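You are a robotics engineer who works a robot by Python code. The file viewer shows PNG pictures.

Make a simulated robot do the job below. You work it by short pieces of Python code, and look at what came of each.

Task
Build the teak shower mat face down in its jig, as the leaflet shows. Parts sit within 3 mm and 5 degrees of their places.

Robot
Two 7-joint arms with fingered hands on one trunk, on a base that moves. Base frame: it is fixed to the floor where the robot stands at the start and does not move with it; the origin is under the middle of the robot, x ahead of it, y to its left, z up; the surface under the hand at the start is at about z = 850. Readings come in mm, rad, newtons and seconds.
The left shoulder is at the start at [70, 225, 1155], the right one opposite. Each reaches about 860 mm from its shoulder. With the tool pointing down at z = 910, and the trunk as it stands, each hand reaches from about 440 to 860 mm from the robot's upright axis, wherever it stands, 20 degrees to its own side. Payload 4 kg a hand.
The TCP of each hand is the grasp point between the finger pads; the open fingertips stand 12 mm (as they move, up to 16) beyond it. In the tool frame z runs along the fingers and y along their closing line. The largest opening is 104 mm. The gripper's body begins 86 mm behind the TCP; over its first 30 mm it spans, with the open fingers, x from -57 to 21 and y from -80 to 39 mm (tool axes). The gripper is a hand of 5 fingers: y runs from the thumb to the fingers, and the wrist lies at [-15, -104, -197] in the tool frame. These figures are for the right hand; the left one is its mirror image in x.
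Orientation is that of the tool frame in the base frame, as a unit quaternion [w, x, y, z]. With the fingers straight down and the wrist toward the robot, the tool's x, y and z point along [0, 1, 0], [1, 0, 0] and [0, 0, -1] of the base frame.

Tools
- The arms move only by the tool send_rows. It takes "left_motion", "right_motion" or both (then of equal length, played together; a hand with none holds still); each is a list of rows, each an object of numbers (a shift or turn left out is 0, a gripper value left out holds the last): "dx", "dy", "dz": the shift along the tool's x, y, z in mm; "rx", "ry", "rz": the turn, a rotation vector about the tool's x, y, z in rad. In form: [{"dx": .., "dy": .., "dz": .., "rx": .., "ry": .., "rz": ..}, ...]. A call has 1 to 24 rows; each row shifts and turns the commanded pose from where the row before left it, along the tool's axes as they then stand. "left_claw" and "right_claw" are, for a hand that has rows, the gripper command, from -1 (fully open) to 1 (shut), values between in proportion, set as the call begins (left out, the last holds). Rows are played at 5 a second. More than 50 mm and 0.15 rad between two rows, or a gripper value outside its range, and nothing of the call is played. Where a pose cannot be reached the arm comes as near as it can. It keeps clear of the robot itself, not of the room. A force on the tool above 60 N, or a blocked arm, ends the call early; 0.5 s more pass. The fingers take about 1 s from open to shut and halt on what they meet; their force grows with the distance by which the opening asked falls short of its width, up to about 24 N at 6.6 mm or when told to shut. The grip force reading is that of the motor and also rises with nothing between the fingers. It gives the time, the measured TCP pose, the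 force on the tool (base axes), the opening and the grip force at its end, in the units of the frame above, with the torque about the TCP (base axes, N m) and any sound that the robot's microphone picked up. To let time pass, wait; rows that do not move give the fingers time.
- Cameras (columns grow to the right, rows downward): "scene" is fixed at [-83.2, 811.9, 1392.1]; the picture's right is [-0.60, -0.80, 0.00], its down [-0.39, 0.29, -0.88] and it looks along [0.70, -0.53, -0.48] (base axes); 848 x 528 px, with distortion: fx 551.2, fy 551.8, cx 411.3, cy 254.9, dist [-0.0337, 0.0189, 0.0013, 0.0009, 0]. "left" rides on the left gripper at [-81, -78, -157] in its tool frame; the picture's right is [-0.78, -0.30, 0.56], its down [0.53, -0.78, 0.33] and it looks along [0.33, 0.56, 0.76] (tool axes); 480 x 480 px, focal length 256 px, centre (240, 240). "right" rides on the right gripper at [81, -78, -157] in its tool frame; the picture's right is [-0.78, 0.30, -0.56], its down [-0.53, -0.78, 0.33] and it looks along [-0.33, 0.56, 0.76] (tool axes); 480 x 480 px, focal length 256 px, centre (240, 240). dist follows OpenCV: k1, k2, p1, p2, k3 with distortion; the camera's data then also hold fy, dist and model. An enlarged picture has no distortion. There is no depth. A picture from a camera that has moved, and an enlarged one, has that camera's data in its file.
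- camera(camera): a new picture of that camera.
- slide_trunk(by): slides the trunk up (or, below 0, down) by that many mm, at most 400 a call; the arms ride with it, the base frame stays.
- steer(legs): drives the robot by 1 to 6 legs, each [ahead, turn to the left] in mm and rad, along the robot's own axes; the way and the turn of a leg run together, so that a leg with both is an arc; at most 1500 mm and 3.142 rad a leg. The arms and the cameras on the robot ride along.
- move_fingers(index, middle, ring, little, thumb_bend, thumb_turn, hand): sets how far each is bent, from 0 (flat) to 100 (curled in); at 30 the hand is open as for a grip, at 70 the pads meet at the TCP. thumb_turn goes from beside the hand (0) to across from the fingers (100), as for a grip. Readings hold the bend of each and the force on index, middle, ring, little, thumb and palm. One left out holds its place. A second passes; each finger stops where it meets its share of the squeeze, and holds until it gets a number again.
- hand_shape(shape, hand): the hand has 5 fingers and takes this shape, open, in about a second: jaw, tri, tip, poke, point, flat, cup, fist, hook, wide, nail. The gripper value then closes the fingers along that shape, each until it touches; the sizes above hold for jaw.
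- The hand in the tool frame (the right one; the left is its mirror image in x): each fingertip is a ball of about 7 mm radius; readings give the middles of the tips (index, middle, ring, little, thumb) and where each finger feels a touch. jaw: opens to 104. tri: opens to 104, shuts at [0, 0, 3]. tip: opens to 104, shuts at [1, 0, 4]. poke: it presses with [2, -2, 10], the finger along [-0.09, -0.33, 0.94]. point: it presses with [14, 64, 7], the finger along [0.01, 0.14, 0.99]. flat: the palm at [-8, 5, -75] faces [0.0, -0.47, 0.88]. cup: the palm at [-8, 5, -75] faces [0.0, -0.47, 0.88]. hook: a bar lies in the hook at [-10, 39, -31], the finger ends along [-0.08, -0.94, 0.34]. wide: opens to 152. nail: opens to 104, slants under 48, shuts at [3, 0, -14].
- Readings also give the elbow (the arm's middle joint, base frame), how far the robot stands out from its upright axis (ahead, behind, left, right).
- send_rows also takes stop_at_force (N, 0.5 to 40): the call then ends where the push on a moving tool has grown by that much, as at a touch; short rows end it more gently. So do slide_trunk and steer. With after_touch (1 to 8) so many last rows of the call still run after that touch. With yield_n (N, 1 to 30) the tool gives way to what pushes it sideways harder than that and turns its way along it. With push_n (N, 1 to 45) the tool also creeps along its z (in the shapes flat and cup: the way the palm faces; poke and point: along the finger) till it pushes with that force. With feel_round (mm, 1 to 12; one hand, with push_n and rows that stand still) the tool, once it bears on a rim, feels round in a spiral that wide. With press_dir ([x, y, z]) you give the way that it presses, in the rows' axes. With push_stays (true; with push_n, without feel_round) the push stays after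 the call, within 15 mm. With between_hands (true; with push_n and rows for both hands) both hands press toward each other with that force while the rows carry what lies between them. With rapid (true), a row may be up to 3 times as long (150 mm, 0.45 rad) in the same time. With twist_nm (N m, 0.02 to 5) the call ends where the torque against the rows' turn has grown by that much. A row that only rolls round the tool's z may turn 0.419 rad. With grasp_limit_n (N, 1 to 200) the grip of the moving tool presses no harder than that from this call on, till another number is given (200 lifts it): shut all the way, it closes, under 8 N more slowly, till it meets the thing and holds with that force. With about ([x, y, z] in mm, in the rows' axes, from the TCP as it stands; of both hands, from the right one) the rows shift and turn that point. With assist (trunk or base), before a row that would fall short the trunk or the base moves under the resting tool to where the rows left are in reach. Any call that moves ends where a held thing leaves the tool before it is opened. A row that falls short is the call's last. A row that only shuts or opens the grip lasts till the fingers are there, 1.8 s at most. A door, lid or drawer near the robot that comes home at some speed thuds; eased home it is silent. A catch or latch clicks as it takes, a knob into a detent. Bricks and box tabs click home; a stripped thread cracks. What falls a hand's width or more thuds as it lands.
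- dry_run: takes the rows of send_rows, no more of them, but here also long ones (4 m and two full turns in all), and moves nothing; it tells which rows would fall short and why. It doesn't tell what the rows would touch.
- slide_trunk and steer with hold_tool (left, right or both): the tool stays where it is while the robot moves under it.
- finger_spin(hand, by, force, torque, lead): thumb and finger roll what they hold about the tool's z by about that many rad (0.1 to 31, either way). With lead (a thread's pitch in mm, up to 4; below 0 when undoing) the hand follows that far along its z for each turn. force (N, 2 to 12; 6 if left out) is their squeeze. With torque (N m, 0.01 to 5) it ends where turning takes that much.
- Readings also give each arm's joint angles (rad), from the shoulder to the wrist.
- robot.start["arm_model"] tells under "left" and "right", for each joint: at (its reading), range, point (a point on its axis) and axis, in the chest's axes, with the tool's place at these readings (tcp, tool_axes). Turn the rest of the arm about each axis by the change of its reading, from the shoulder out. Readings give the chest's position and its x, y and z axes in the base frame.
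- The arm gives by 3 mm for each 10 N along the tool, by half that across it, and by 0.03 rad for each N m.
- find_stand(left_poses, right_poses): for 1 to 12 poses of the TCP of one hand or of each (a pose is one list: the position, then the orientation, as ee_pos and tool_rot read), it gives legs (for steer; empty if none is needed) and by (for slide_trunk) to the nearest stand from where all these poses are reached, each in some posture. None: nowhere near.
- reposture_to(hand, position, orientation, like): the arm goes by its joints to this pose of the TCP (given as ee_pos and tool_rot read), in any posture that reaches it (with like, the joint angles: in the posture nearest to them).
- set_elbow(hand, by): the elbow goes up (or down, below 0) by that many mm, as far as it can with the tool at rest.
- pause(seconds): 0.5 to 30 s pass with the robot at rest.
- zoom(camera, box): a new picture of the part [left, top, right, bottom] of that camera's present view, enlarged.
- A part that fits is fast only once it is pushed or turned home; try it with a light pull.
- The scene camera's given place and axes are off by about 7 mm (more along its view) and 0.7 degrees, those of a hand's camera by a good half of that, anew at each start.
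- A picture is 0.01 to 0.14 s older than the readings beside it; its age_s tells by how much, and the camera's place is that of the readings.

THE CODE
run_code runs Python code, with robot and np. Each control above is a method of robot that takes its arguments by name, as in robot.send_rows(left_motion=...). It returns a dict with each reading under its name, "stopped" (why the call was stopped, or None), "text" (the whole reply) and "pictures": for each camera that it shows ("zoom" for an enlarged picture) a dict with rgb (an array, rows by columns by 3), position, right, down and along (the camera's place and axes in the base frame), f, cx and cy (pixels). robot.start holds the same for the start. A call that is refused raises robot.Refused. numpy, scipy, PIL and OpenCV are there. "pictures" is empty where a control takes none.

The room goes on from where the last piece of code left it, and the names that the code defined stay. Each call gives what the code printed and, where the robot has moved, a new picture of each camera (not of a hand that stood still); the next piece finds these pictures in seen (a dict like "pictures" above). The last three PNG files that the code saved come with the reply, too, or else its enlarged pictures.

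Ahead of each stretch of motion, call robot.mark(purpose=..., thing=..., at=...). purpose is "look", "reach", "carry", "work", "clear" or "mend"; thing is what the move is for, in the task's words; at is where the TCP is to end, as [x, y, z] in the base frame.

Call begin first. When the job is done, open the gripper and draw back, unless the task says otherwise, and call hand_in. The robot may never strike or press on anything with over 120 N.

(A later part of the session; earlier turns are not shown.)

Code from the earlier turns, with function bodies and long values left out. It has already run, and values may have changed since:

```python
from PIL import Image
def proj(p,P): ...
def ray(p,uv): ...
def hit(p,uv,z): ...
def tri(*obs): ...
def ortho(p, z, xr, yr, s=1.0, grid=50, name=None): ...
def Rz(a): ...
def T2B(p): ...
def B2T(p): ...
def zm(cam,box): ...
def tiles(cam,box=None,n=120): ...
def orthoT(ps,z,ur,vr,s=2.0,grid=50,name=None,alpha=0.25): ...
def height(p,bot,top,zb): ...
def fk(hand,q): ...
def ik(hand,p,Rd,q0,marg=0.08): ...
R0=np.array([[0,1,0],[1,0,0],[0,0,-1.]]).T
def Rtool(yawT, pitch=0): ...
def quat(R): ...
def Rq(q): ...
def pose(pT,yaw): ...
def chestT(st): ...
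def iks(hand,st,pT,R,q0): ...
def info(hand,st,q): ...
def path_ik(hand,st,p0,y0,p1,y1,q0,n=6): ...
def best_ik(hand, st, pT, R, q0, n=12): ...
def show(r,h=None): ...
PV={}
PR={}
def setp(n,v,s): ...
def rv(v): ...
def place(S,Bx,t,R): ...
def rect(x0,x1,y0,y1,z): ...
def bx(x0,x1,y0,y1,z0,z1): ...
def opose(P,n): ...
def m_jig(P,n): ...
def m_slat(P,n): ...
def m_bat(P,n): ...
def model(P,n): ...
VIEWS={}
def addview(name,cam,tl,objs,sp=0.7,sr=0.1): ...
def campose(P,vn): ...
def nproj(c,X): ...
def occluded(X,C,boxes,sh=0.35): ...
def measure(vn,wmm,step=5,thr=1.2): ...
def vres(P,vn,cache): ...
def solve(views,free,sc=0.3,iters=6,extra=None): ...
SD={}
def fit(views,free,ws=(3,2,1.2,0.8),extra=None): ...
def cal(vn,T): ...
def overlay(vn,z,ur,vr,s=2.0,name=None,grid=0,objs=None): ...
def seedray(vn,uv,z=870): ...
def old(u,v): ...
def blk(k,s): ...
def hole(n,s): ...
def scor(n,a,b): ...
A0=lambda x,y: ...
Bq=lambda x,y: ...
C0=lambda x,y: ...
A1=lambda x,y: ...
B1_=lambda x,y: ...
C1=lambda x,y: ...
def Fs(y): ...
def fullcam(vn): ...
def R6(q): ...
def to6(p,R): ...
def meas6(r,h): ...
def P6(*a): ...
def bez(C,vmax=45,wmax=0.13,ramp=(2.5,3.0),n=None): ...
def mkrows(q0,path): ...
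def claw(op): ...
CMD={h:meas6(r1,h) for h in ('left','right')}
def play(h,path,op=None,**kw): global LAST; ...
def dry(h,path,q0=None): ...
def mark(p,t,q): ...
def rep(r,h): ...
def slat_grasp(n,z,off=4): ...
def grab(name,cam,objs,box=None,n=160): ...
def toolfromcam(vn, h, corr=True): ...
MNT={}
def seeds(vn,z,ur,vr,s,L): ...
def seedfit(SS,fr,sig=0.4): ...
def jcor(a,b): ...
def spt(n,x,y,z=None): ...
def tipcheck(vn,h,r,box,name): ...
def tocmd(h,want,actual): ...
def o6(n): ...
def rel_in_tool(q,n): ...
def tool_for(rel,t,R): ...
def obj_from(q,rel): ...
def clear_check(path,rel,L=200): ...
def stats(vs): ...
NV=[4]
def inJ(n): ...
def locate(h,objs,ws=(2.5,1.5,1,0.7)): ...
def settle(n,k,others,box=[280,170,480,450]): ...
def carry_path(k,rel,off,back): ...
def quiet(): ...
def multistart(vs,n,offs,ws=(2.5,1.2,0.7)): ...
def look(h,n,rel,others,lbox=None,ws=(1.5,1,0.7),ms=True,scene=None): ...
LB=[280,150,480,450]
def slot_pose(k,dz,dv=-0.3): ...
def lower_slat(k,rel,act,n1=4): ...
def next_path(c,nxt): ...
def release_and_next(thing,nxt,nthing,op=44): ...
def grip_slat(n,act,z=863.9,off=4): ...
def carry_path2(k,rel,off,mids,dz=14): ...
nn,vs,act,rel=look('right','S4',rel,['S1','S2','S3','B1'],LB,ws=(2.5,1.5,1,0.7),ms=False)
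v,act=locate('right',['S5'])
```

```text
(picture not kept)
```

```python
r=grip_slat('S5',act)
RELH=(np.array([-3.0,-0.8,12.3]),np.diag([1.,-1,-1])@Rz(np.radians(-0.75)))
path=carry_path2(4,RELH,P6(0.5,-2.0,0,-0.1),[P6(620,-660,950,-75),P6(610,-520,930,-15),P6(690,-250,930,0)],dz=15)
dry('right',path)
```

```text
right cmd [ 632.57 -726.12  863.38  -90.38    0.03    0.13] 
   meas [ 632.12 -725.34  863.2   -90.2    -0.14   -0.09] F [-0.07 -0.41  0.  ] M [-0.02  0.04  0.11] 
   open 31.6 ff [12.2, 6.2, 4.1, 0.6, 23.0, 0.0] tips [[5.0, 23.8, 4.3], [-11.0, 23.3, 4.1], [-28.1, 24.1, -0.7], [-42.4, 20.2, -12.4], [1.7, -24.5, 3.7]] t 72.1 None
    right joints allow a turn about the tool's z of: [1.222, -1.396]
leaflet clearance 51 min u 425
[[ 633.  633.  632.  631.  629.  629.  629.  631.  633.  636.  641.  646.  652.  659.  666.  673.  681.  689.  697.  705.  712.  718.  720.  720.
   720.]
 [-726. -726. -724. -711. -687. -662. -636. -607. -577. -543. -507. -468. -428. -389. -349. -310. -271. -232. -192. -153. -118.  -92.  -82.  -81.
   -81.]
 [ 863.  869.  886.  910.  925.  931.  935.  937.  937.  938.  938.  937.  937.  937.  936.  936.  936.  935.  935.  933.  930.  922.  906.  894.
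   890.]
 [ -90.  -90.  -90.  -86.  -80.  -73.  -67.  -60.  -53.  -47.  -40.  -34.  -28.  -23.  -18.  -14.  -10.   -7.   -4.   -2.   -0.    0.    0.    0.
     0.]]
24 every row is in reach
right fingertips at the last pose, as now bent (base frame): [[708.0, 235.0, 885.0], [715.0, 221.0, 885.0], [722.0, 205.0, 889.0], [724.0, 191.0, 901.0], [665.0, 211.0, 886.0]]
at 72 s; pictures: scene, right
```

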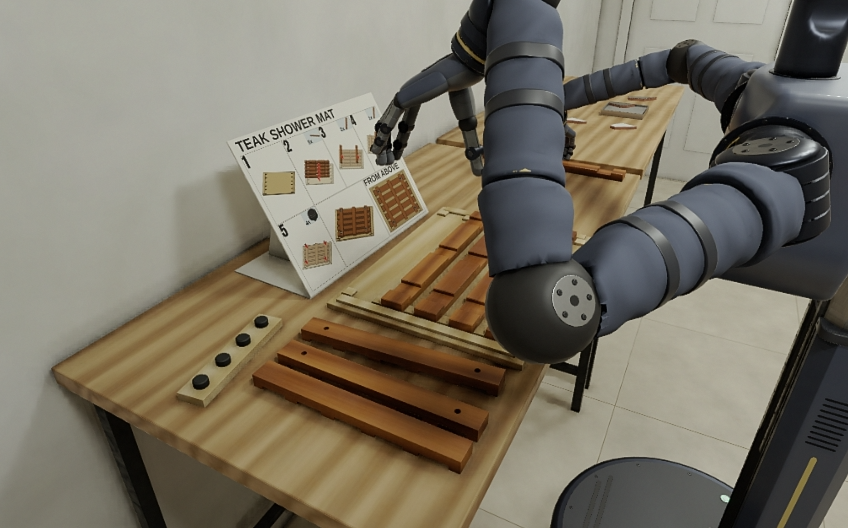

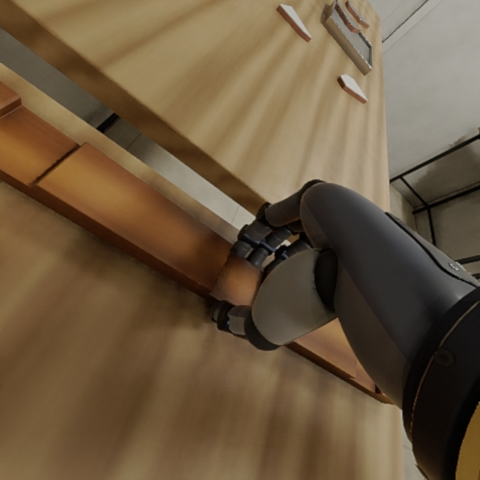

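```python
mark('carry','fifth slat',tool_for(RELH,*slot_pose(4,0)))
r=play('right',path); rep(r,'right')
```

```text
right cmd [720.08 -80.73 889.58   0.47   0.     0.  ] 
   meas [718.99 -79.3  886.9    0.55  -0.16   0.03] F [ 1.01  0.54 -1.7 ] M [-0.03  0.03  0.  ] 
   open 31.6 ff [12.6, 6.5, 3.4, 0.5, 22.7, 0.1] tips [[6.8, 24.3, 4.3], [-11.0, 23.3, 4.1], [-27.0, 24.3, -0.5], [-42.4, 20.2, -12.4], [-1.1, -25.1, 3.0]] t 77.2 None
    right joints allow a turn about the tool's z of: [1.222, -0.873]
at 77 s; pictures: scene, right
```

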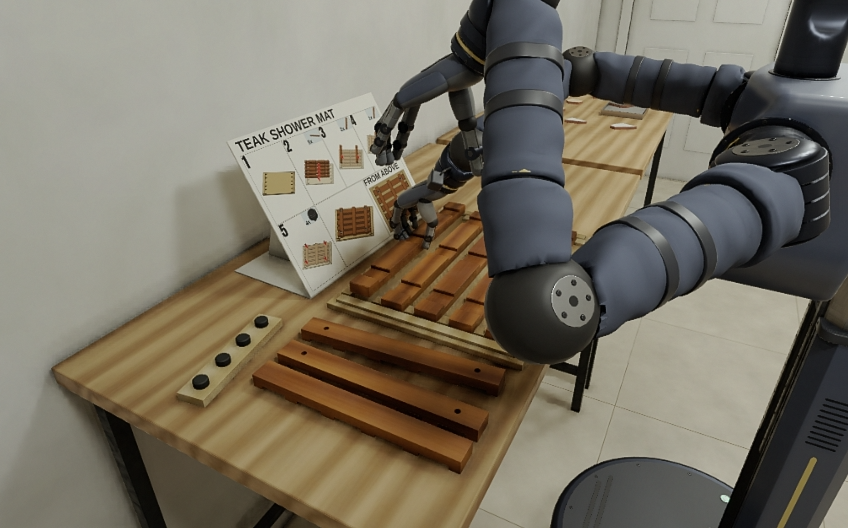

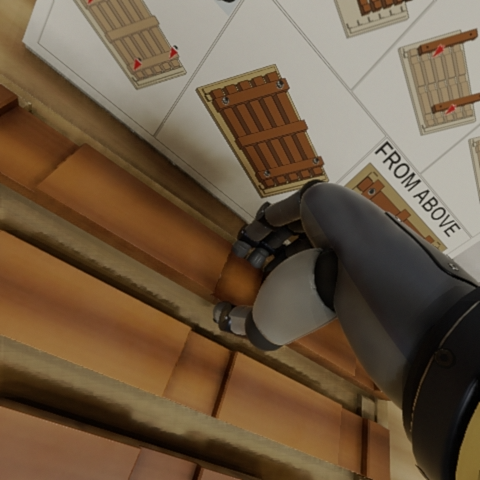

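```python
nn,vs,act,rel=look('right','S5',RELH,['S1','S2','S3','S4','B1'],LB)
overlay(vs[1],880,(600,800),(-60,180),3,name='b.png');
```

```text
multistart [99, 97, 95, 93, 56, 31] [720.25 -81.99  23.75  89.47  -0.79   0.33]
(974, 0.072)
  right23 [ 0.63  0.61 -0.08  0.08 -0.04  0.03] {'J': (41, 0.04), 'S5_23': (108, 0.05), 'S3': (33, 0.08), 'S4': (128, 0.1)}
  left23 [ 0.46 -0.59  0.53 -0.07 -0.06  0.05] {'J': (188, 0.07), 'S5_23': (95, 0.09), 'S1': (46, 0.06), 'S2': (67, 0.07), 'S3': (83, 0.06), 'S4': (115, 0.1), 'B1': (70, 0.08)}
pred [719.21 -82.42  23.58  89.82   0.03   0.11] 
fit  [719.97 -81.31  24.32  89.86  -0.33  -0.26] [0.17 0.14 0.29 0.08 0.35 0.14] 
inJ [125.17   0.13  24.32  90.04  -0.33  -0.26] 
tool [720.76 -78.52 886.68   0.59  -0.04  -0.01] cmd [720.08 -80.73 889.58   0.47   0.     0.  ]
at 77 s; pictures: b.png
```

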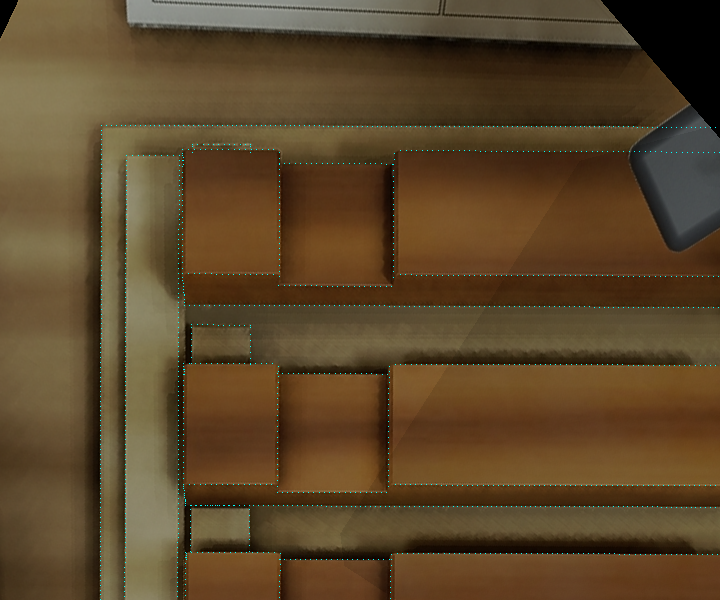

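```python
a1=tocmd('right',tool_for(rel,*slot_pose(4,9.0)),act); a2=tocmd('right',tool_for(rel,*slot_pose(4,-2.0)),act); c0=CMD['right'].copy()
r=play('right',bez([c0,a1],n=2,ramp=(0.5,0.5))+bez([a1,a2],n=3,ramp=(0.5,1)),stop_at_force=8); rep(r,'right')
if r['stopped']: CMD['right'][2]=meas6(r,'right')[2]
nn,vs,act,rel=look('right','S5',rel,['S1','S2','S3','S4','B1'],LB,ws=(2.5,1.5,1,0.7),ms=False); quiet()
```

```text
right cmd [718.98 -81.11 874.58   0.43  -0.26   0.34] 
   meas [718.33 -80.54 875.3    0.55  -0.28   0.23] F [-0.63  1.05  3.7 ] M [-0.14 -0.08  0.01] 
   open 31.1 ff [12.4, 6.5, 2.7, 2.9, 22.8, 0.0] tips [[6.8, 24.3, 4.3], [-11.0, 23.3, 4.1], [-28.3, 25.0, 0.5], [-42.4, 20.2, -12.4], [0.0, -25.7, 3.1]] t 78.5 None
    right joints allow a turn about the tool's z of: [1.222, -0.873]
(979, 0.072)
  right24 [ 0.66 -0.18 -0.39  0.08 -0.04  0.03] {'J': (41, 0.08), 'S5_24': (105, 0.06), 'S3': (30, 0.05), 'S4': (133, 0.08)}
  left24 [ 0.44 -0.54  0.56 -0.07 -0.05  0.06] {'J': (194, 0.07), 'S5_24': (95, 0.05), 'S1': (46, 0.06), 'S2': (67, 0.07), 'S3': (83, 0.06), 'S4': (115, 0.09), 'B1': (70, 0.1)}
pred [717.39 -81.69  12.93  89.77  -0.01   0.13] 
fit  [718.12 -81.63  12.85  89.82  -0.13   0.12] [0.17 0.13 0.29 0.07 0.36 0.14] 
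inJ [123.33  -0.2   12.85  90.    -0.13   0.12] 
tool [719.05 -78.74 874.81   0.54  -0.34   0.28] cmd [718.98 -81.11 874.58   0.43  -0.26   0.34]
at 79 s; pictures: scene, right, q.png
```

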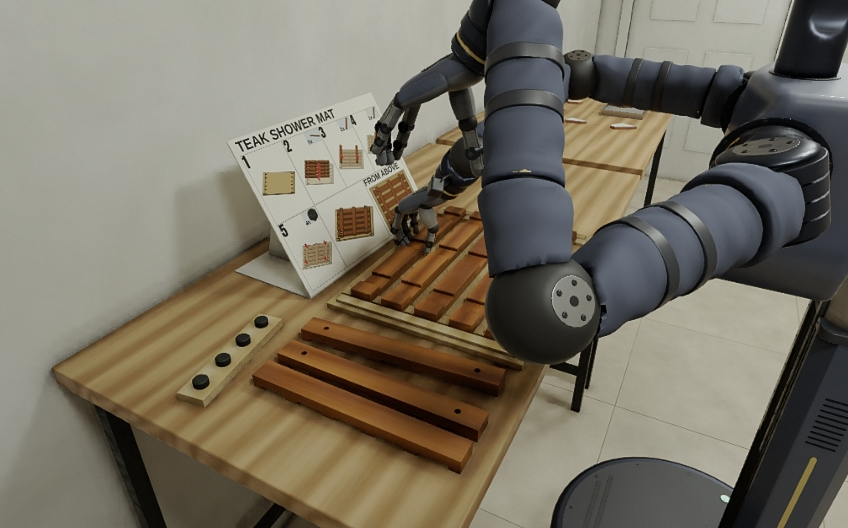

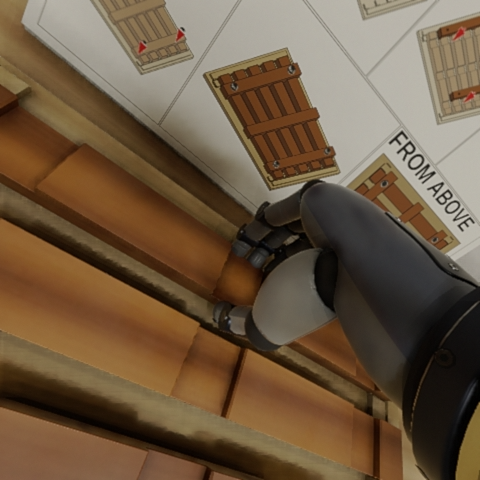

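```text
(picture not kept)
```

```python
def camat(h,q):
    Rt=R6(q); return q[:3]+Rt@MNT[h][0], Rt@MNT[h][1]
keys=np.array([(471,69,890),(719,69,890),(471,-231,890),(719,-231,890),(595,-81,890),(435,-81,890),(435,-231,890)],float)
for q in [P6(520,-480,1050,40),P6(560,-480,1080,45),P6(560,-450,1100,45),P6(620,-480,1080,45),P6(520,-460,1120,45),P6(500,-450,1060,45,-15,0)]:
    print(q,(nproj(camat('right',q),keys)*255.7+240).round().tolist())
```

```text
[ 520. -480. 1050.   40.    0.    0.] [[-25.0, -64.0], [153.0, 1.0], [50.0, 134.0], [214.0, 136.0], [114.0, 52.0], [-29.0, 22.0], [11.0, 134.0]]
[ 560. -480. 1080.   45.    0.    0.] [[-14.0, -38.0], [155.0, 24.0], [31.0, 145.0], [202.0, 153.0], [108.0, 70.0], [-31.0, 39.0], [-8.0, 143.0]]
[ 560. -450. 1100.   45.    0.    0.] [[-7.0, -7.0], [156.0, 45.0], [37.0, 175.0], [202.0, 173.0], [111.0, 95.0], [-23.0, 72.0], [-1.0, 175.0]]
[ 620. -480. 1080.   45.    0.    0.] [[-78.0, -62.0], [124.0, 13.0], [-38.0, 142.0], [172.0, 152.0], [64.0, 60.0], [-109.0, 21.0], [-90.0, 139.0]]
[ 520. -460. 1120.   45.    0.    0.] [[28.0, 12.0], [169.0, 55.0], [71.0, 176.0], [213.0, 174.0], [131.0, 103.0], [18.0, 84.0], [40.0, 176.0]]
[ 500. -450. 1060.   45.  -15.    0.] [[12.0, -144.0], [186.0, -9.0], [66.0, 110.0], [221.0, 145.0], [141.0, 35.0], [-5.0, -41.0], [24.0, 101.0]]
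at 79 s; pictures: none, as the robot has not moved
```

```python
res=[]
for u in range(440,640,30):
  for v in (-400,-430,-460):
    for z in (1080,1110,1140):
      for y in (10,20,30,40):
        q=P6(u,v,z,y); px=nproj(camat('right',q),keys)*255.7+240
        m=min(px[:,0].min(),px[:,1].min(),np.maximum(215-px[:,0],175-px[:,1]).min()*2)
        res.append((round(m),u,v,z,y))
res.sort(reverse=True); print(res[:12]); print([x for x in res if x[3]==1080][:5])
print(meas6(r,'left'),toolfromcam('left24','left'),CMD['left'])
```

```text
[(14, 440, -460, 1110, 40), (11, 440, -460, 1140, 40), (10, 440, -430, 1080, 40), (9, 500, -430, 1140, 40), (9, 500, -460, 1140, 40), (9, 470, -460, 1140, 40), (8, 470, -460, 1110, 40), (4, 470, -430, 1080, 40), (2, 440, -430, 1110, 40), (1, 500, -460, 1110, 40), (0, 470, -430, 1110, 40), (-1, 440, -400, 1110, 30)]
[(10, 440, -430, 1080, 40), (4, 470, -430, 1080, 40), (-3, 500, -430, 1080, 40), (-4, 440, -400, 1080, 30), (-5, 440, -460, 1080, 40)]
[ 547.71  181.14 1158.2    -0.43   -0.13    0.19] [ 549.29  180.33 1159.21   -0.56   -0.13   -0.02] [ 547.62  181.18 1158.2    -0.27    0.      0.  ]
at 79 s; pictures: none, as the robot has not moved
```

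```python
park=P6(510,-440,1080,35)
c=CMD['right'].copy(); up=c+P6(0,0,80); up[4:]=0
pp=bez([c,c+P6(0,0,60),up,P6(640,-200,1020,10),park],vmax=45,ramp=(2.5,3))
dry('right',pp)
mark('clear','fifth slat',park)
r=play('right',[c+P6(0.3,0,0.3),c+P6(0.5,0,1.0)],op=44); rep(r,'right')
r=play('right',[p+P6(0.5,0,1.0) for p in pp]); rep(r,'right')
```

```text
14 every row is in reach
right fingertips at the last pose, as now bent (base frame): [[651.0, -170.0, 1075.0], [666.0, -178.0, 1075.0], [681.0, -186.0, 1079.0], [690.0, -198.0, 1091.0], [631.0, -215.0, 1076.0]]
right cmd [719.48 -81.11 875.58   0.43  -0.26   0.34] 
   meas [718.76 -80.07 875.2    0.4   -0.21   0.54] F [-0.8  -0.08  1.  ] M [0.01 0.01 0.03] 
   open 43.1 ff [0.1, 0.0, 0.0, 0.0, 0.1, 0.0] tips [[6.3, 29.0, 4.4], [-10.7, 29.2, 4.0], [-27.3, 28.7, -0.4], [-42.5, 32.3, -12.0], [-0.6, -30.2, 3.1]] t 80.2 None
    right joints allow a turn about the tool's z of: [1.222, -0.873]
right cmd [ 510.5 -440.  1081.    35.     0.     0. ] 
   meas [ 507.08 -438.91 1081.8    34.94   -0.16   -0.28] F [-0.2  -0.46  0.1 ] M [ 0.01 -0.    0.  ] 
   open 42.9 ff [0.0, 0.1, 0.0, 0.0, 0.0, 0.1] tips [[6.3, 29.0, 4.4], [-10.7, 29.2, 4.0], [-27.3, 28.7, -0.4], [-42.5, 32.3, -12.0], [-0.6, -30.2, 3.1]] t 85.8 None
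    right joints allow a turn about the tool's z of: [1.047, 0.0]
at 86 s; pictures: scene, right
```

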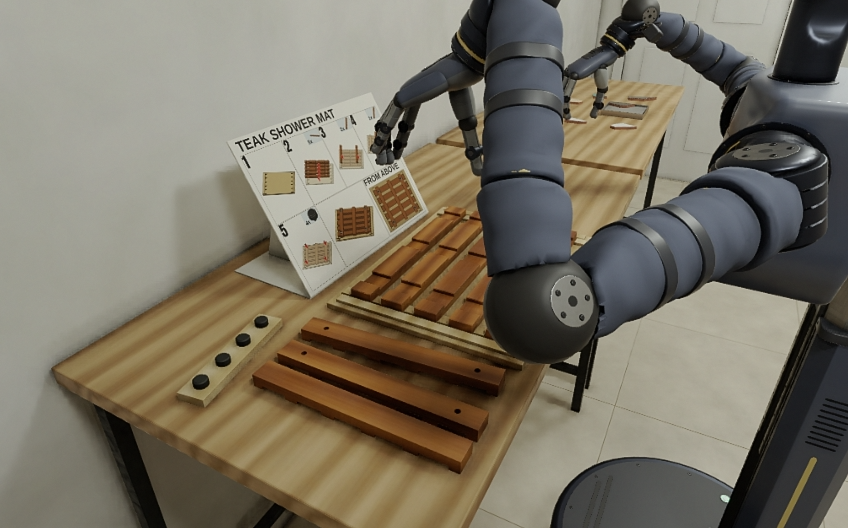

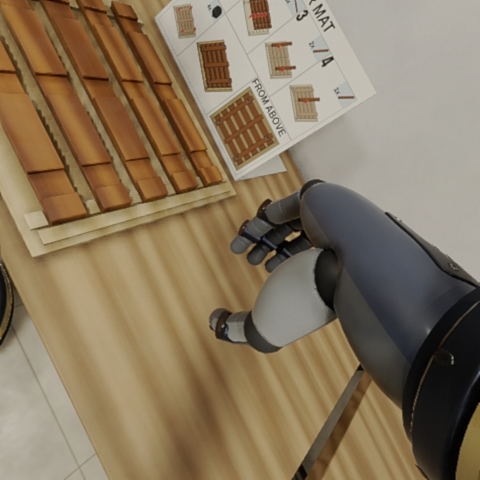

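```python
SL=['S1','S2','S3','S4','S5']
for k,n in enumerate(SL):
    t,R=slot_pose(k,0.7); o=to6(t,R@R0); o[2]-=PV['zt'][0]; setp(n,o,[2,2,2,1,1,1])
RB=[0,0,250,260]
NV[0]+=1; k=NV[0]
vs=[grab('right%d'%k,'right',['J']+SL,RB,100),grab('left%d'%k,'left',['J','B1','B2','B3']+SL,[180,130,480,460],100),grab('scene%d'%k,'scene',['J','B1','B2','B3']+SL,[160,190,600,480],100)]
VA=list(vs)
fit(vs[:2],['v_'+v for v in vs[:2]],ws=(3,2,1))
print(fit(vs,['v_'+v for v in vs[:2]]+SL,ws=(1.5,1,0.6))); stats(vs)
for n in SL: print(n,inJ(n),SD[n])
overlay(vs[0],880,(400,800),(-330,150),2.2,name='a.png');
```

```text
(3090, 0.08)
  right25 [ 0.59  0.63  0.54 -0.03 -0.11 -0.01] {'J': (243, 0.08), 'S1': (106, 0.08), 'S2': (166, 0.1), 'S3': (179, 0.12), 'S4': (189, 0.14), 'S5': (203, 0.14)}
  left25 [ 0.24 -1.1   1.43 -0.   -0.13  0.05] {'J': (201, 0.09), 'B1': (96, 0.06), 'B2': (100, 0.05), 'B3': (73, 0.07), 'S1': (47, 0.09), 'S2': (67, 0.08), 'S3': (84, 0.06), 'S4': (115, 0.08), 'S5': (124, 0.09)}
  scene25 None {'J': (226, 0.05), 'B1': (107, 0.04), 'B2': (111, 0.05), 'B3': (95, 0.04), 'S1': (18, 0.19), 'S2': (58, 0.16), 'S3': (117, 0.06), 'S4': (169, 0.1), 'S5': (196, 0.08)}
S1 [-124.52   -0.33   12.37   90.07    0.2    -0.18] [0.13 0.15 0.33 0.03 0.49 0.13]
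S2 [-62.41  -0.07  12.28  90.09  -0.01  -0.17] [0.13 0.16 0.22 0.04 0.3  0.1 ]
S3 [-0.39 -0.56 12.49 89.97 -0.3  -0.11] [0.12 0.12 0.14 0.04 0.24 0.07]
S4 [62.18  0.11 12.51 89.99 -0.17 -0.02] [0.11 0.1  0.11 0.04 0.19 0.05]
S5 [123.28  -0.35  12.43  90.03  -0.27  -0.05] [0.12 0.1  0.11 0.04 0.17 0.04]
at 86 s; pictures: a.png
```

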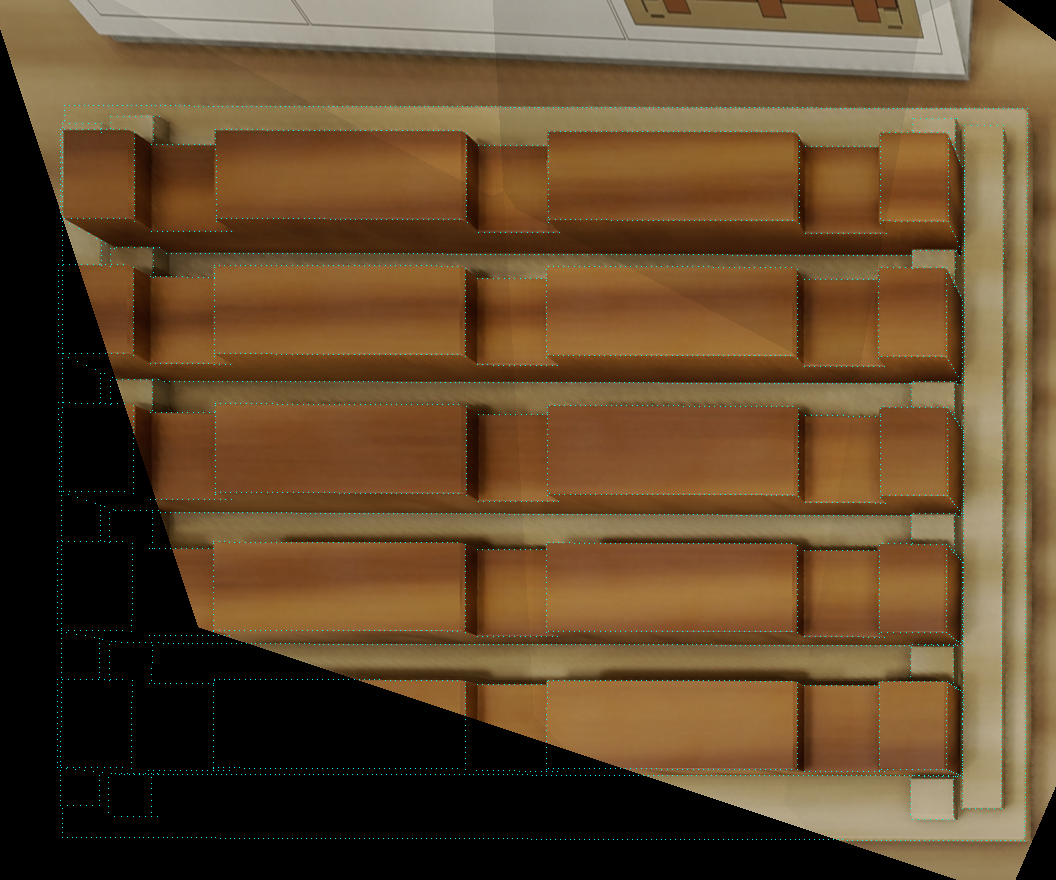

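```python
CMD['left']=toolfromcam(VA[1],'left'); CMD['left'][3:]=[-0.4,0,0]
def bat_grasp(n,z,off=-2.5):
    s=PV[n]; a=np.radians(s[3]); return P6(s[0]+off*np.cos(a),s[1]+off*np.sin(a),z,s[3]-90)
g=bat_grasp('B1',895); c=CMD['left']
path=bez([c,P6(570,195,1080,-40),P6(g[0],g[1],990,g[3]),g+P6(0,0,30),g],ramp=(2.5,4))
dry('left',path)
mark('reach','first outer batten',bat_grasp('B1',870))
r=robot.hand_shape(shape='tri',hand='left'); print(r['left_fingertips'],r['left_bend'])
r=play('left',path,op=48); rep(r,'left'); print(r['left_joint angles'],B2T(r['left_elbow']))
```

```text
16 every row is in reach
left fingertips at the last pose, as now bent (base frame): [[475.0, 378.0, 891.0], [491.0, 386.0, 890.0], [506.0, 393.0, 894.0], [518.0, 403.0, 913.0], [425.0, 484.0, 892.0]]
[[-7.7, 57.8, 3.3], [9.5, 59.3, 3.8], [24.5, -7.2, -53.6], [36.7, -8.9, -54.5], [0.1, -59.0, 1.4]] [31.0, 30.0, 93.0, 92.0, 30.0, 97.0]
left cmd [591.26 209.69 895.   -85.81   0.     0.  ] 
   meas [588.96 212.87 894.   -85.75   0.05  -0.25] F [0.43 0.47 0.  ] M [-0.02  0.04  0.02] 
   open 47.9 ff [0.0, 0.2, 0.0, 0.0, 0.0, 0.1] tips [[-9.4, 30.5, 3.3], [8.5, 30.9, 4.3], [25.0, -6.8, -54.9], [36.4, -7.9, -61.3], [-0.8, -31.3, 3.1]] t 90.2 None
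    left joints allow a turn about the tool's z of: [2.094, -3.665]
[0.665, 1.105, -0.515, 1.606, 1.815, -1.531, -1.176] [ 294.94  380.65 1035.4 ]
at 90 s; pictures: scene, left
```

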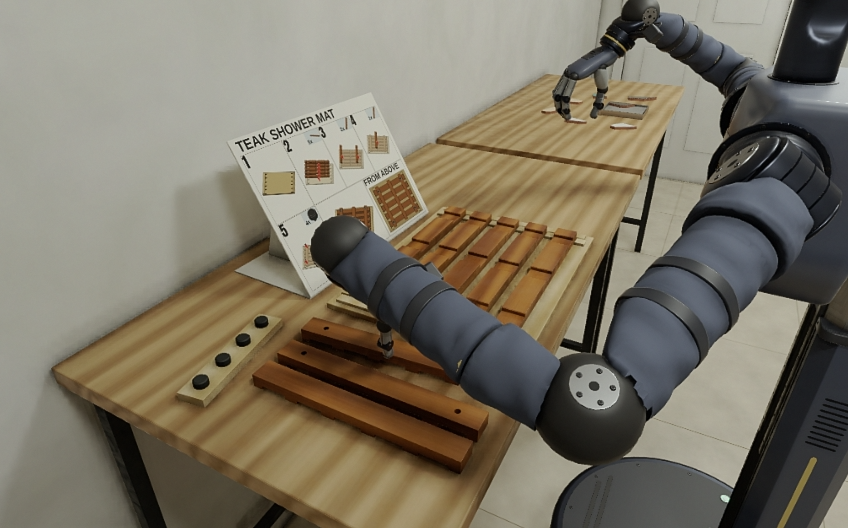

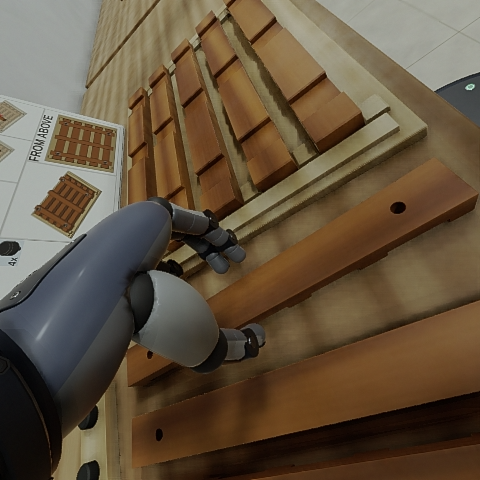

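```python
NV[0]+=1; v=grab('left%d'%NV[0],'left',['J','B1','B2','B3']+SL); VL=v
PR['v_'+v][1][:]=[3,3,3,0.3,0.3,0.3]
best=None
for o in [(0,0,0),(2,0,0),(-2,0,0),(0,2,0),(0,-2,0)]:
    PV['v_'+v]=P6(*o); n_,m_=fit([v],['v_'+v],ws=(3,2,1,0.7)); print(o,n_,m_,PV['v_'+v])
    if best is None or n_>best[0]: best=(n_,PV['v_'+v].copy())
PV['v_'+v]=best[1]; measure(v,0.7); stats([v])
overlay(v,872,(400,780),(-120,380),2.2,name='b.png');
```

```text
(0, 0, 0) 1199 0.14 [0.45 2.6  0.71 0.03 0.01 0.01]
(2, 0, 0) 1199 0.142 [0.45 2.6  0.71 0.03 0.01 0.01]
(-2, 0, 0) 1199 0.14 [0.45 2.6  0.71 0.03 0.01 0.01]
(0, 2, 0) 1198 0.141 [0.45 2.6  0.71 0.03 0.01 0.01]
(0, -2, 0) 1198 0.14 [0.45 2.6  0.71 0.03 0.01 0.01]
  left26 [0.45 2.6  0.71 0.03 0.01 0.01] {'J': (226, 0.19), 'B1': (84, 0.05), 'B2': (67, 0.1), 'B3': (12, 0.16), 'S1': (156, 0.23), 'S2': (188, 0.18), 'S3': (180, 0.11), 'S4': (160, 0.11), 'S5': (127, 0.13)}
at 90 s; pictures: b.png
```

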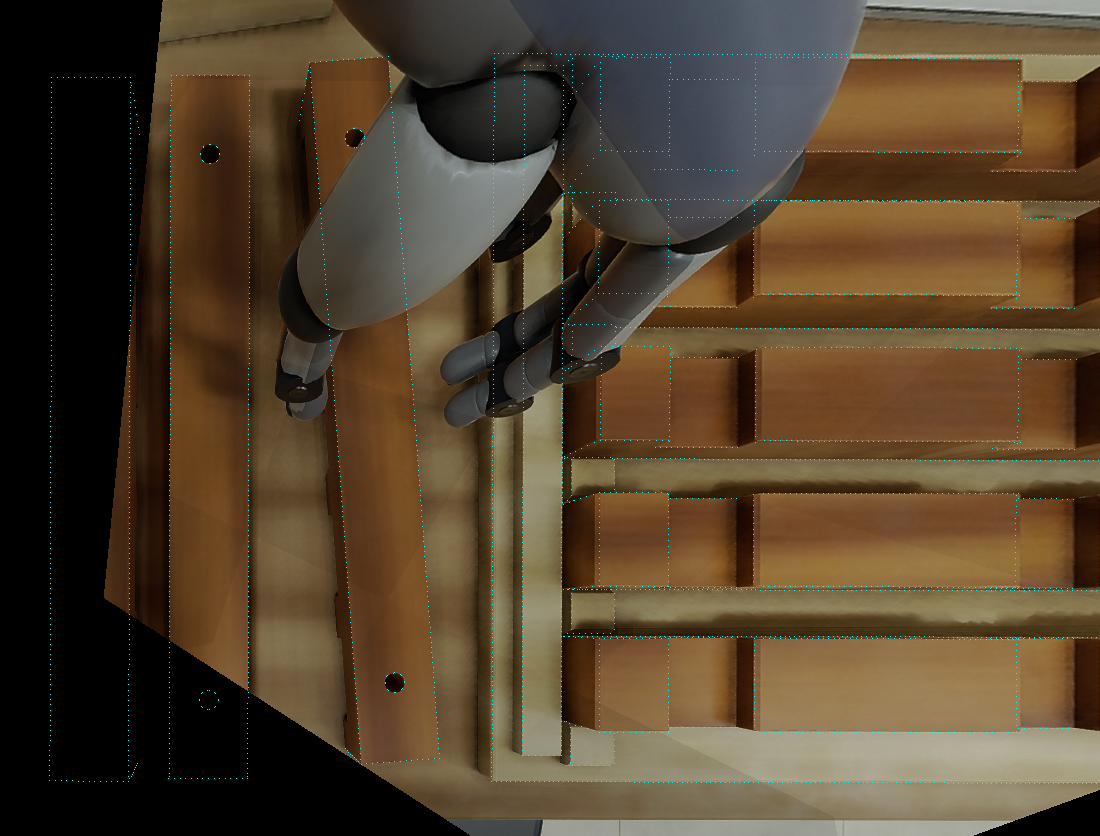

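```python
for vv in ('left0','left1'):
    VIEWS[vv]['objs']=['J','B1','B2','B3']; VIEWS[vv]['M']={n:m for n,m in VIEWS[vv]['M'].items() if n in VIEWS[vv]['objs']}
PR['v_'+VL][1][:]=[0.7]*3+[0.1]*3
vs=['left0','left1',VA[0],VA[1],VA[2],VL]
fr=['m_left','v_left0','v_left1','v_'+VA[0],'v_'+VA[1],'v_'+VL]+SL+['B1','B2','B3']
solve(vs,fr,sc=0.5,iters=6); print(fit(vs,fr,ws=(0.8,0.6))); stats(vs)
for n in ['m_left','B1','B2','B3']: print(n,PV[n],SD[n])
for n in SL: print(n,inJ(n))
act=toolfromcam(VL,'left'); print(act,meas6(r,'left'),CMD['left'])
tipcheck(VL,'left',r,[140,200,300,360],'a.png')
```

```text
(5340, 0.083)
  left0 [ 0.43 -0.23 -0.33 -0.    0.01 -0.05] {'J': (358, 0.06), 'B1': (107, 0.05), 'B2': (65, 0.08), 'B3': (36, 0.04)}
  left1 [ 0.53  0.18 -0.88  0.   -0.02 -0.  ] {'J': (228, 0.07), 'B1': (96, 0.05), 'B2': (100, 0.08), 'B3': (73, 0.04)}
  right25 [ 0.53  0.65  0.54 -0.03 -0.12 -0.01] {'J': (241, 0.07), 'S1': (106, 0.09), 'S2': (164, 0.1), 'S3': (177, 0.13), 'S4': (189, 0.14), 'S5': (203, 0.13)}
  left25 [ 0.71 -1.01  0.87  0.   -0.12  0.04] {'J': (201, 0.1), 'B1': (96, 0.05), 'B2': (100, 0.06), 'B3': (73, 0.06), 'S1': (47, 0.1), 'S2': (67, 0.08), 'S3': (84, 0.08), 'S4': (115, 0.06), 'S5': (124, 0.1)}
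  scene25 None {'J': (225, 0.05), 'B1': (107, 0.05), 'B2': (111, 0.05), 'B3': (95, 0.05), 'S1': (18, 0.08), 'S2': (57, 0.15), 'S3': (117, 0.06), 'S4': (169, 0.1), 'S5': (195, 0.07)}
  left26 [0.64 1.76 0.28 0.08 0.02 0.  ] {'J': (226, 0.17), 'B1': (84, 0.05), 'B2': (67, 0.11), 'B3': (12, 0.15), 'S1': (152, 0.21), 'S2': (188, 0.16), 'S3': (179, 0.1), 'S4': (161, 0.1), 'S5': (127, 0.14)}
m_left [ 1.75 -0.9   0.48  0.63 -0.17 -0.09] [0.39 0.4  0.36 0.05 0.05 0.05]
B1 [593.69 209.86   0.     4.2    0.     0.  ] [0.07 0.05 0.   0.02 0.   0.  ]
B2 [586.15 285.03   0.    -0.15   0.     0.  ] [0.07 0.05 0.   0.03 0.   0.  ]
B3 [585.2  339.2    0.    -0.14   0.     0.  ] [0.09 0.06 0.   0.04 0.   0.  ]
S1 [-124.44   -0.46   12.32   90.05   -0.31   -0.1 ]
S2 [-62.48  -0.14  12.39  90.08  -0.03  -0.13]
S3 [-0.39 -0.56 12.46 89.98 -0.37 -0.13]
S4 [62.22  0.12 12.49 90.01 -0.26 -0.04]
S5 [123.31  -0.38  12.38  90.03  -0.31  -0.06]
[588.26 212.81 894.37 -85.82   0.16  -0.2 ] [588.96 212.87 894.   -85.75   0.05  -0.25] [591.26 209.69 895.   -85.81   0.     0.  ]
at 90 s; pictures: a.png
```

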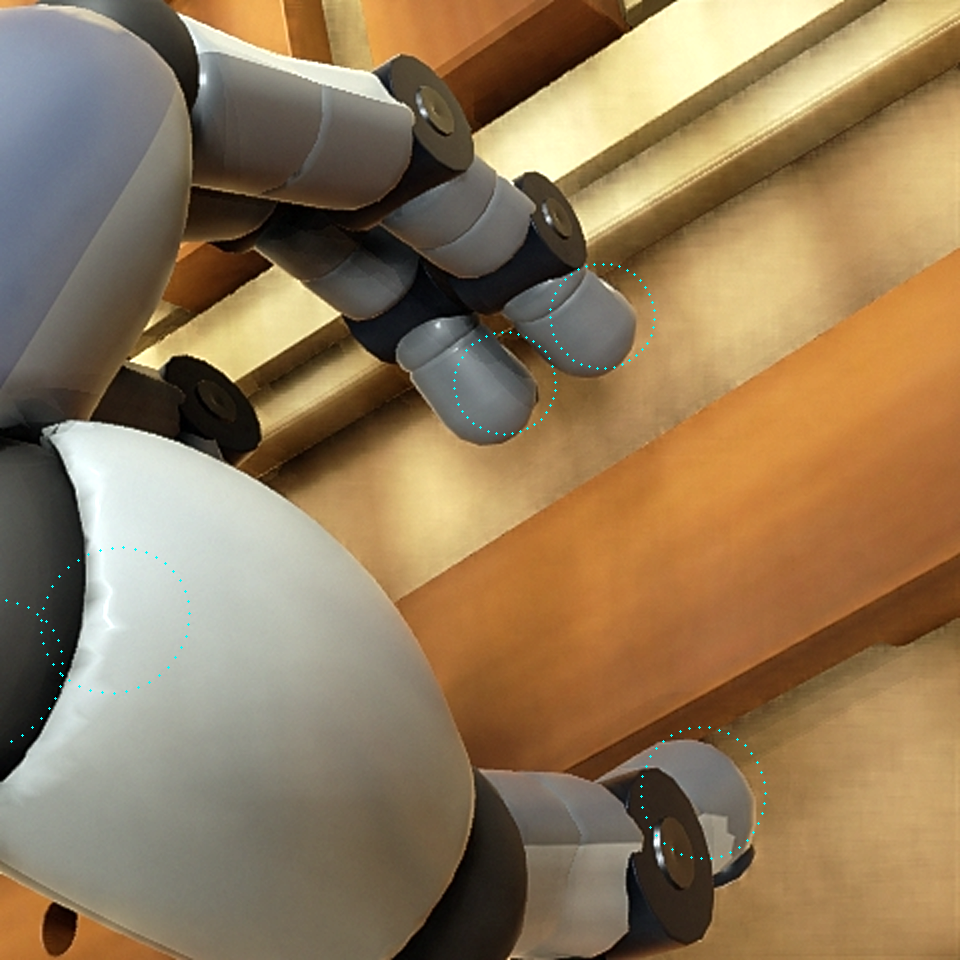

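```python
def tip_extra(h,obs,box):
    f=255.7*960/(box[2]-box[0]); 
    def ex(P):
        m=P['m_'+h]; p=MNT[h][0]+MNT[h][1]@m[:3]; R=MNT[h][1]@rv(np.radians(m[3:])); o=[]
        for X,px in obs:
            xy=(np.array(px)/960*(box[2]-box[0])+np.array(box[:2])-240)/255.7
            o.append((nproj((p,R),np.array(X,float))-xy)*190/0.5)
        return np.concatenate(o)
    return ex
exL=tip_extra('left',[((-8.5,30.8,3.8),(585,325)),((9,31,4.2),(487,394)),((0,-31.5,2.8),(689,810))],[140,200,300,360])
print(exL(PV)*0.5)
solve(vs,fr,sc=0.4,iters=6,extra=exL); print(exL(PV)*0.5); print(PV['m_left'],PV['v_'+VL],PV['v_left1'],PV['v_'+VA[1]])
act=toolfromcam(VL,'left'); print(act)
```

```text
[ 1.7  -0.73  1.85 -1.2   0.94 -1.62]
[ 0.81 -0.    0.97 -0.47 -0.08 -0.7 ]
[ 2.55 -1.58  0.65  0.66 -0.12 -0.09] [ 1.54  2.24  0.63  0.08 -0.03  0.03] [ 0.27  0.94 -0.55  0.07 -0.01  0.04] [ 0.38 -0.27  1.22  0.07 -0.11  0.08]
[589.32 213.34 894.79 -85.79   0.2   -0.21]
at 90 s; pictures: none, as the robot has not moved
```

```python
def grip_bat(n,act,z=870.0,off=0,dv=0,op=None):
    g=tocmd('left',bat_grasp(n,z,off)+P6(0,dv),act); c=CMD['left']; m=g.copy(); m[2]=c[2]-4
    r=play('left',bez([c,m,g],n=4,ramp=(1,2)),op=op); rep(r,'left')
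    if r['stopped'] or r['left_contact_force'][2]>4: return r
    r=play('left',[CMD['left']+P6(0,-dv*0.6),CMD['left']+P6(0,-dv)],op=0); rep(r,'left'); return r
r=grip_bat('B1',act)
```

```text
left cmd [595.63 206.21 870.21 -85.82  -0.2    0.21] 
   meas [594.72 206.89 867.4  -85.86  -0.08   0.14] F [ 0.62  0.16 -0.5 ] M [-0.03 -0.03 -0.02] 
   open 47.9 ff [0.0, 0.0, 0.1, 0.0, 0.1, 0.0] tips [[-9.4, 30.5, 3.3], [8.5, 30.9, 4.3], [25.0, -6.8, -54.9], [36.4, -7.9, -61.3], [-0.8, -31.3, 3.1]] t 91.5 None
    left joints allow a turn about the tool's z of: [2.094, -3.665]
left cmd [595.63 206.21 870.21 -85.82  -0.2    0.21] 
   meas [594.9  206.81 867.5  -85.86  -0.08   0.14] F [-0.52 -0.43  0.  ] M [-0.01 -0.03 -0.01] 
   open 27.5 ff [11.3, 10.9, 0.1, 0.0, 22.2, 0.0] tips [[-8.0, 20.8, 2.8], [10.6, 20.9, 3.9], [24.0, -6.5, -61.5], [36.3, -7.0, -66.3], [0.2, -23.8, 3.5]] t 93.2 None
    left joints allow a turn about the tool's z of: [2.094, -3.665]
at 93 s; pictures: scene, left
```

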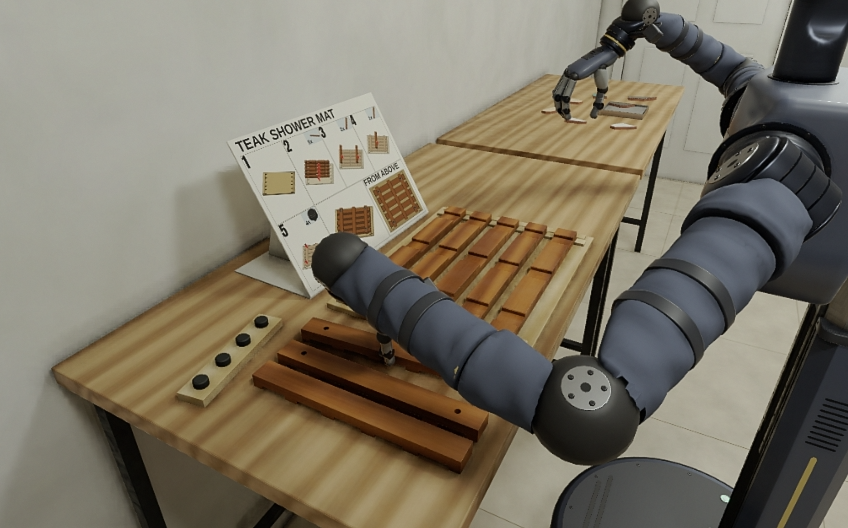

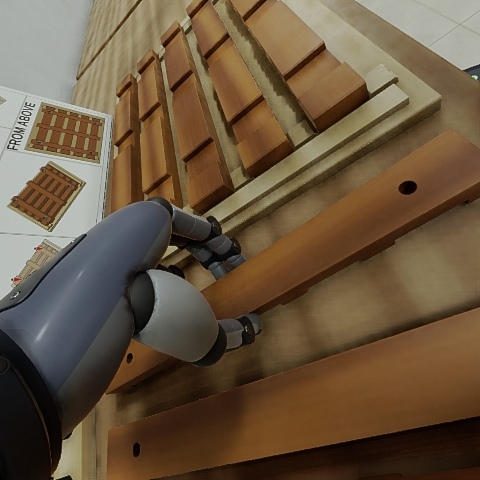

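```python
def inhand(n,others,ys=(-1.5,0,1.5),sh=(0,0)):
    NV[0]+=1; nn=n+'_%d'%NV[0]; setp(nn,PV[n]+P6(sh[0],sh[1]),[4,4,1,3,1,1]); v=grab('left%d'%NV[0],'left',['J']+SL+others)
    PR['v_'+v][1][:]=[1.5]*3+[0.15]*3
    fit([v],['v_'+v],ws=(3,2,1)); VIEWS[v]['objs'].append(nn)
    multistart([v],nn,[(0,dv,0,y) for y in ys for dv in (-2,1)])
    print(fit([v],['v_'+v,nn],ws=(1.2,0.7))); stats([v]); act=toolfromcam(v,'left'); rel=rel_in_tool(act,nn); print(PV[nn],act,rel); return v,act,rel
v,act,rel=inhand('B1',['B2','B3'],sh=(0,-1))
tipcheck(v,'left',r,[140,200,300,360],'a.png')
Image.fromarray(zm('scene',[360,320,420,375])['rgb']).save('c.png')
```

```text
multistart [57, 57, 57, 57, 18, 8] [593.65 209.34   0.11   4.54   0.16  -0.1 ]
(1011, 0.114)
  left27 [ 0.83  1.82  1.04  0.13 -0.12  0.02] {'J': (178, 0.12), 'S1': (113, 0.2), 'S2': (166, 0.14), 'S3': (179, 0.11), 'S4': (150, 0.09), 'S5': (101, 0.13), 'B2': (60, 0.1), 'B1_27': (64, 0.03)}
[593.64 209.38   0.14   4.54   0.22  -0.09] [595.06 208.43 868.78 -85.77  -0.01   0.24] (array([-1.34, -0.98, 17.7 ]), array([[ 1.  , -0.01, -0.  ],
       [-0.01, -1.  , -0.  ],
       [-0.  ,  0.  , -1.  ]]))
at 93 s; pictures: a.png, c.png
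```

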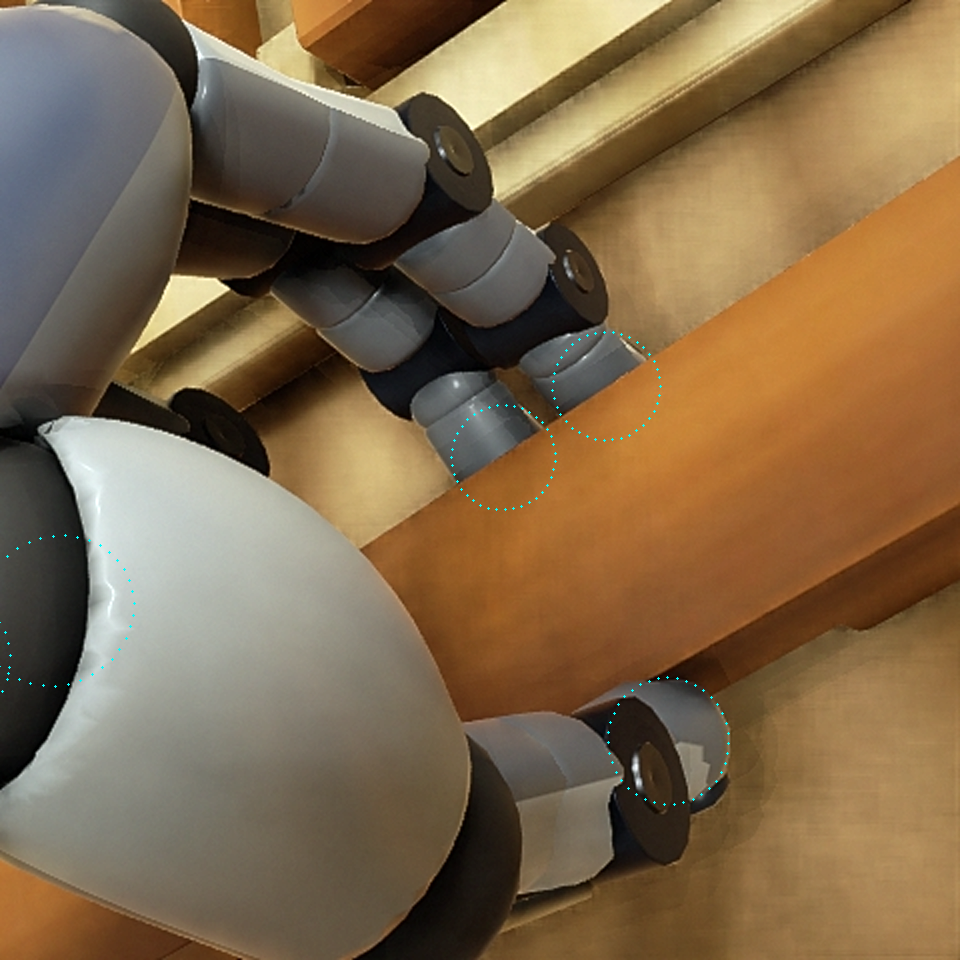

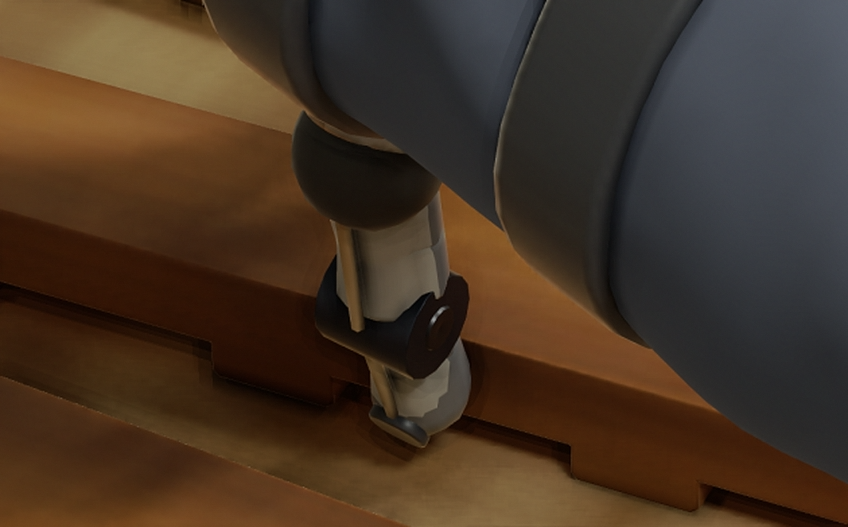

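```python
ZS=19.6  # underside of a seated batten over the table
def chan_pose(k,dz):
    t,R=o6('J'); return t+R@[-0.35,k*150.3-0.28,ZS+dz], R
def bat_carry(k,rel,off,zc=935,dz=17):
    c0=CMD['left']; want=tool_for(rel,*chan_pose(k,dz))+off; want[4:]=0
    mid=(c0+want)/2; mid[2]=zc
    a=c0.copy(); a[2]=zc; b=want.copy(); b[2]=zc+10
    path=bez([c0,a,a,mid,b,b,want],vmax=42,ramp=(3.5,5))
    print(np.round(np.array(path)[:,:4]).T); return path+[want]
path=bat_carry(-1,rel,CMD['left']-act,zc=945); dry('left',path)
```

```text
[[ 596.  596.  596.  596.  596.  596.  596.  596.  596.  596.  596.  596.  596.  596.  596.  596.  596.]
 [ 206.  205.  193.  157.  118.   79.   39.   -1.  -40.  -80. -120. -159. -195. -222. -234. -235. -235.]
 [ 876.  893.  918.  933.  939.  942.  945.  946.  947.  948.  948.  947.  944.  937.  922.  911.  907.]
 [ -86.  -86.  -86.  -86.  -87.  -87.  -88.  -88.  -88.  -89.  -89.  -90.  -90.  -90.  -91.  -91.  -91.]]
18 every row is in reach
left fingertips at the last pose, as now bent (base frame): [[639.0, 6.0, 902.0], [656.0, 13.0, 902.0], [658.0, 45.0, 968.0], [668.0, 50.0, 973.0], [629.0, 51.0, 903.0]]
at 93 s; pictures: scene
```

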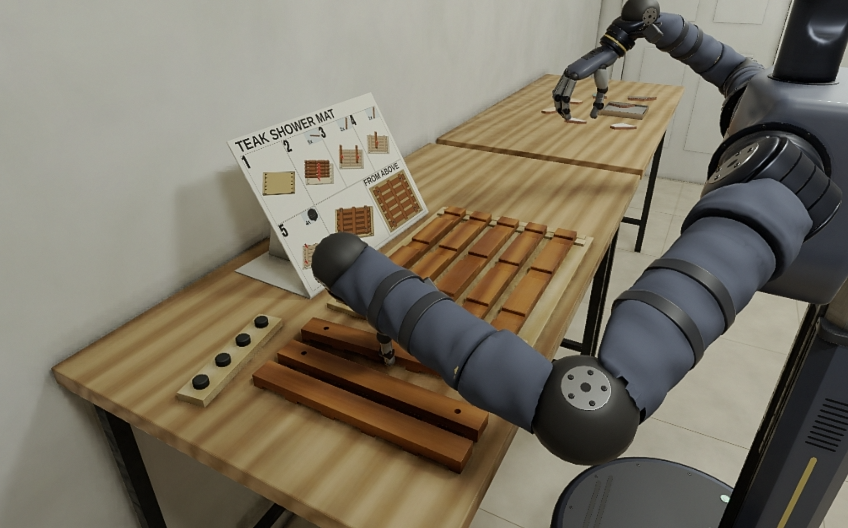

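```python
mark('carry','first outer batten',tool_for(rel,*chan_pose(-1,5)))
r=play('left',path); rep(r,'left')
```

```text
left cmd [ 595.9  -234.84  906.67  -90.54    0.      0.  ] 
   meas [ 594.16 -234.45  906.1   -90.67   -0.14   -0.09] F [ 0.67  0.03 -0.9 ] M [-0.02 -0.01 -0.02] 
   open 26.9 ff [11.5, 11.0, 0.0, 0.1, 22.5, 0.0] tips [[-8.0, 20.8, 2.8], [8.2, 21.2, 3.8], [25.2, -4.9, -65.4], [37.3, -5.8, -70.6], [0.2, -23.8, 3.5]] t 97.1 None
    left joints allow a turn about the tool's z of: [1.745, -1.745]
at 97 s; pictures: scene, left
```

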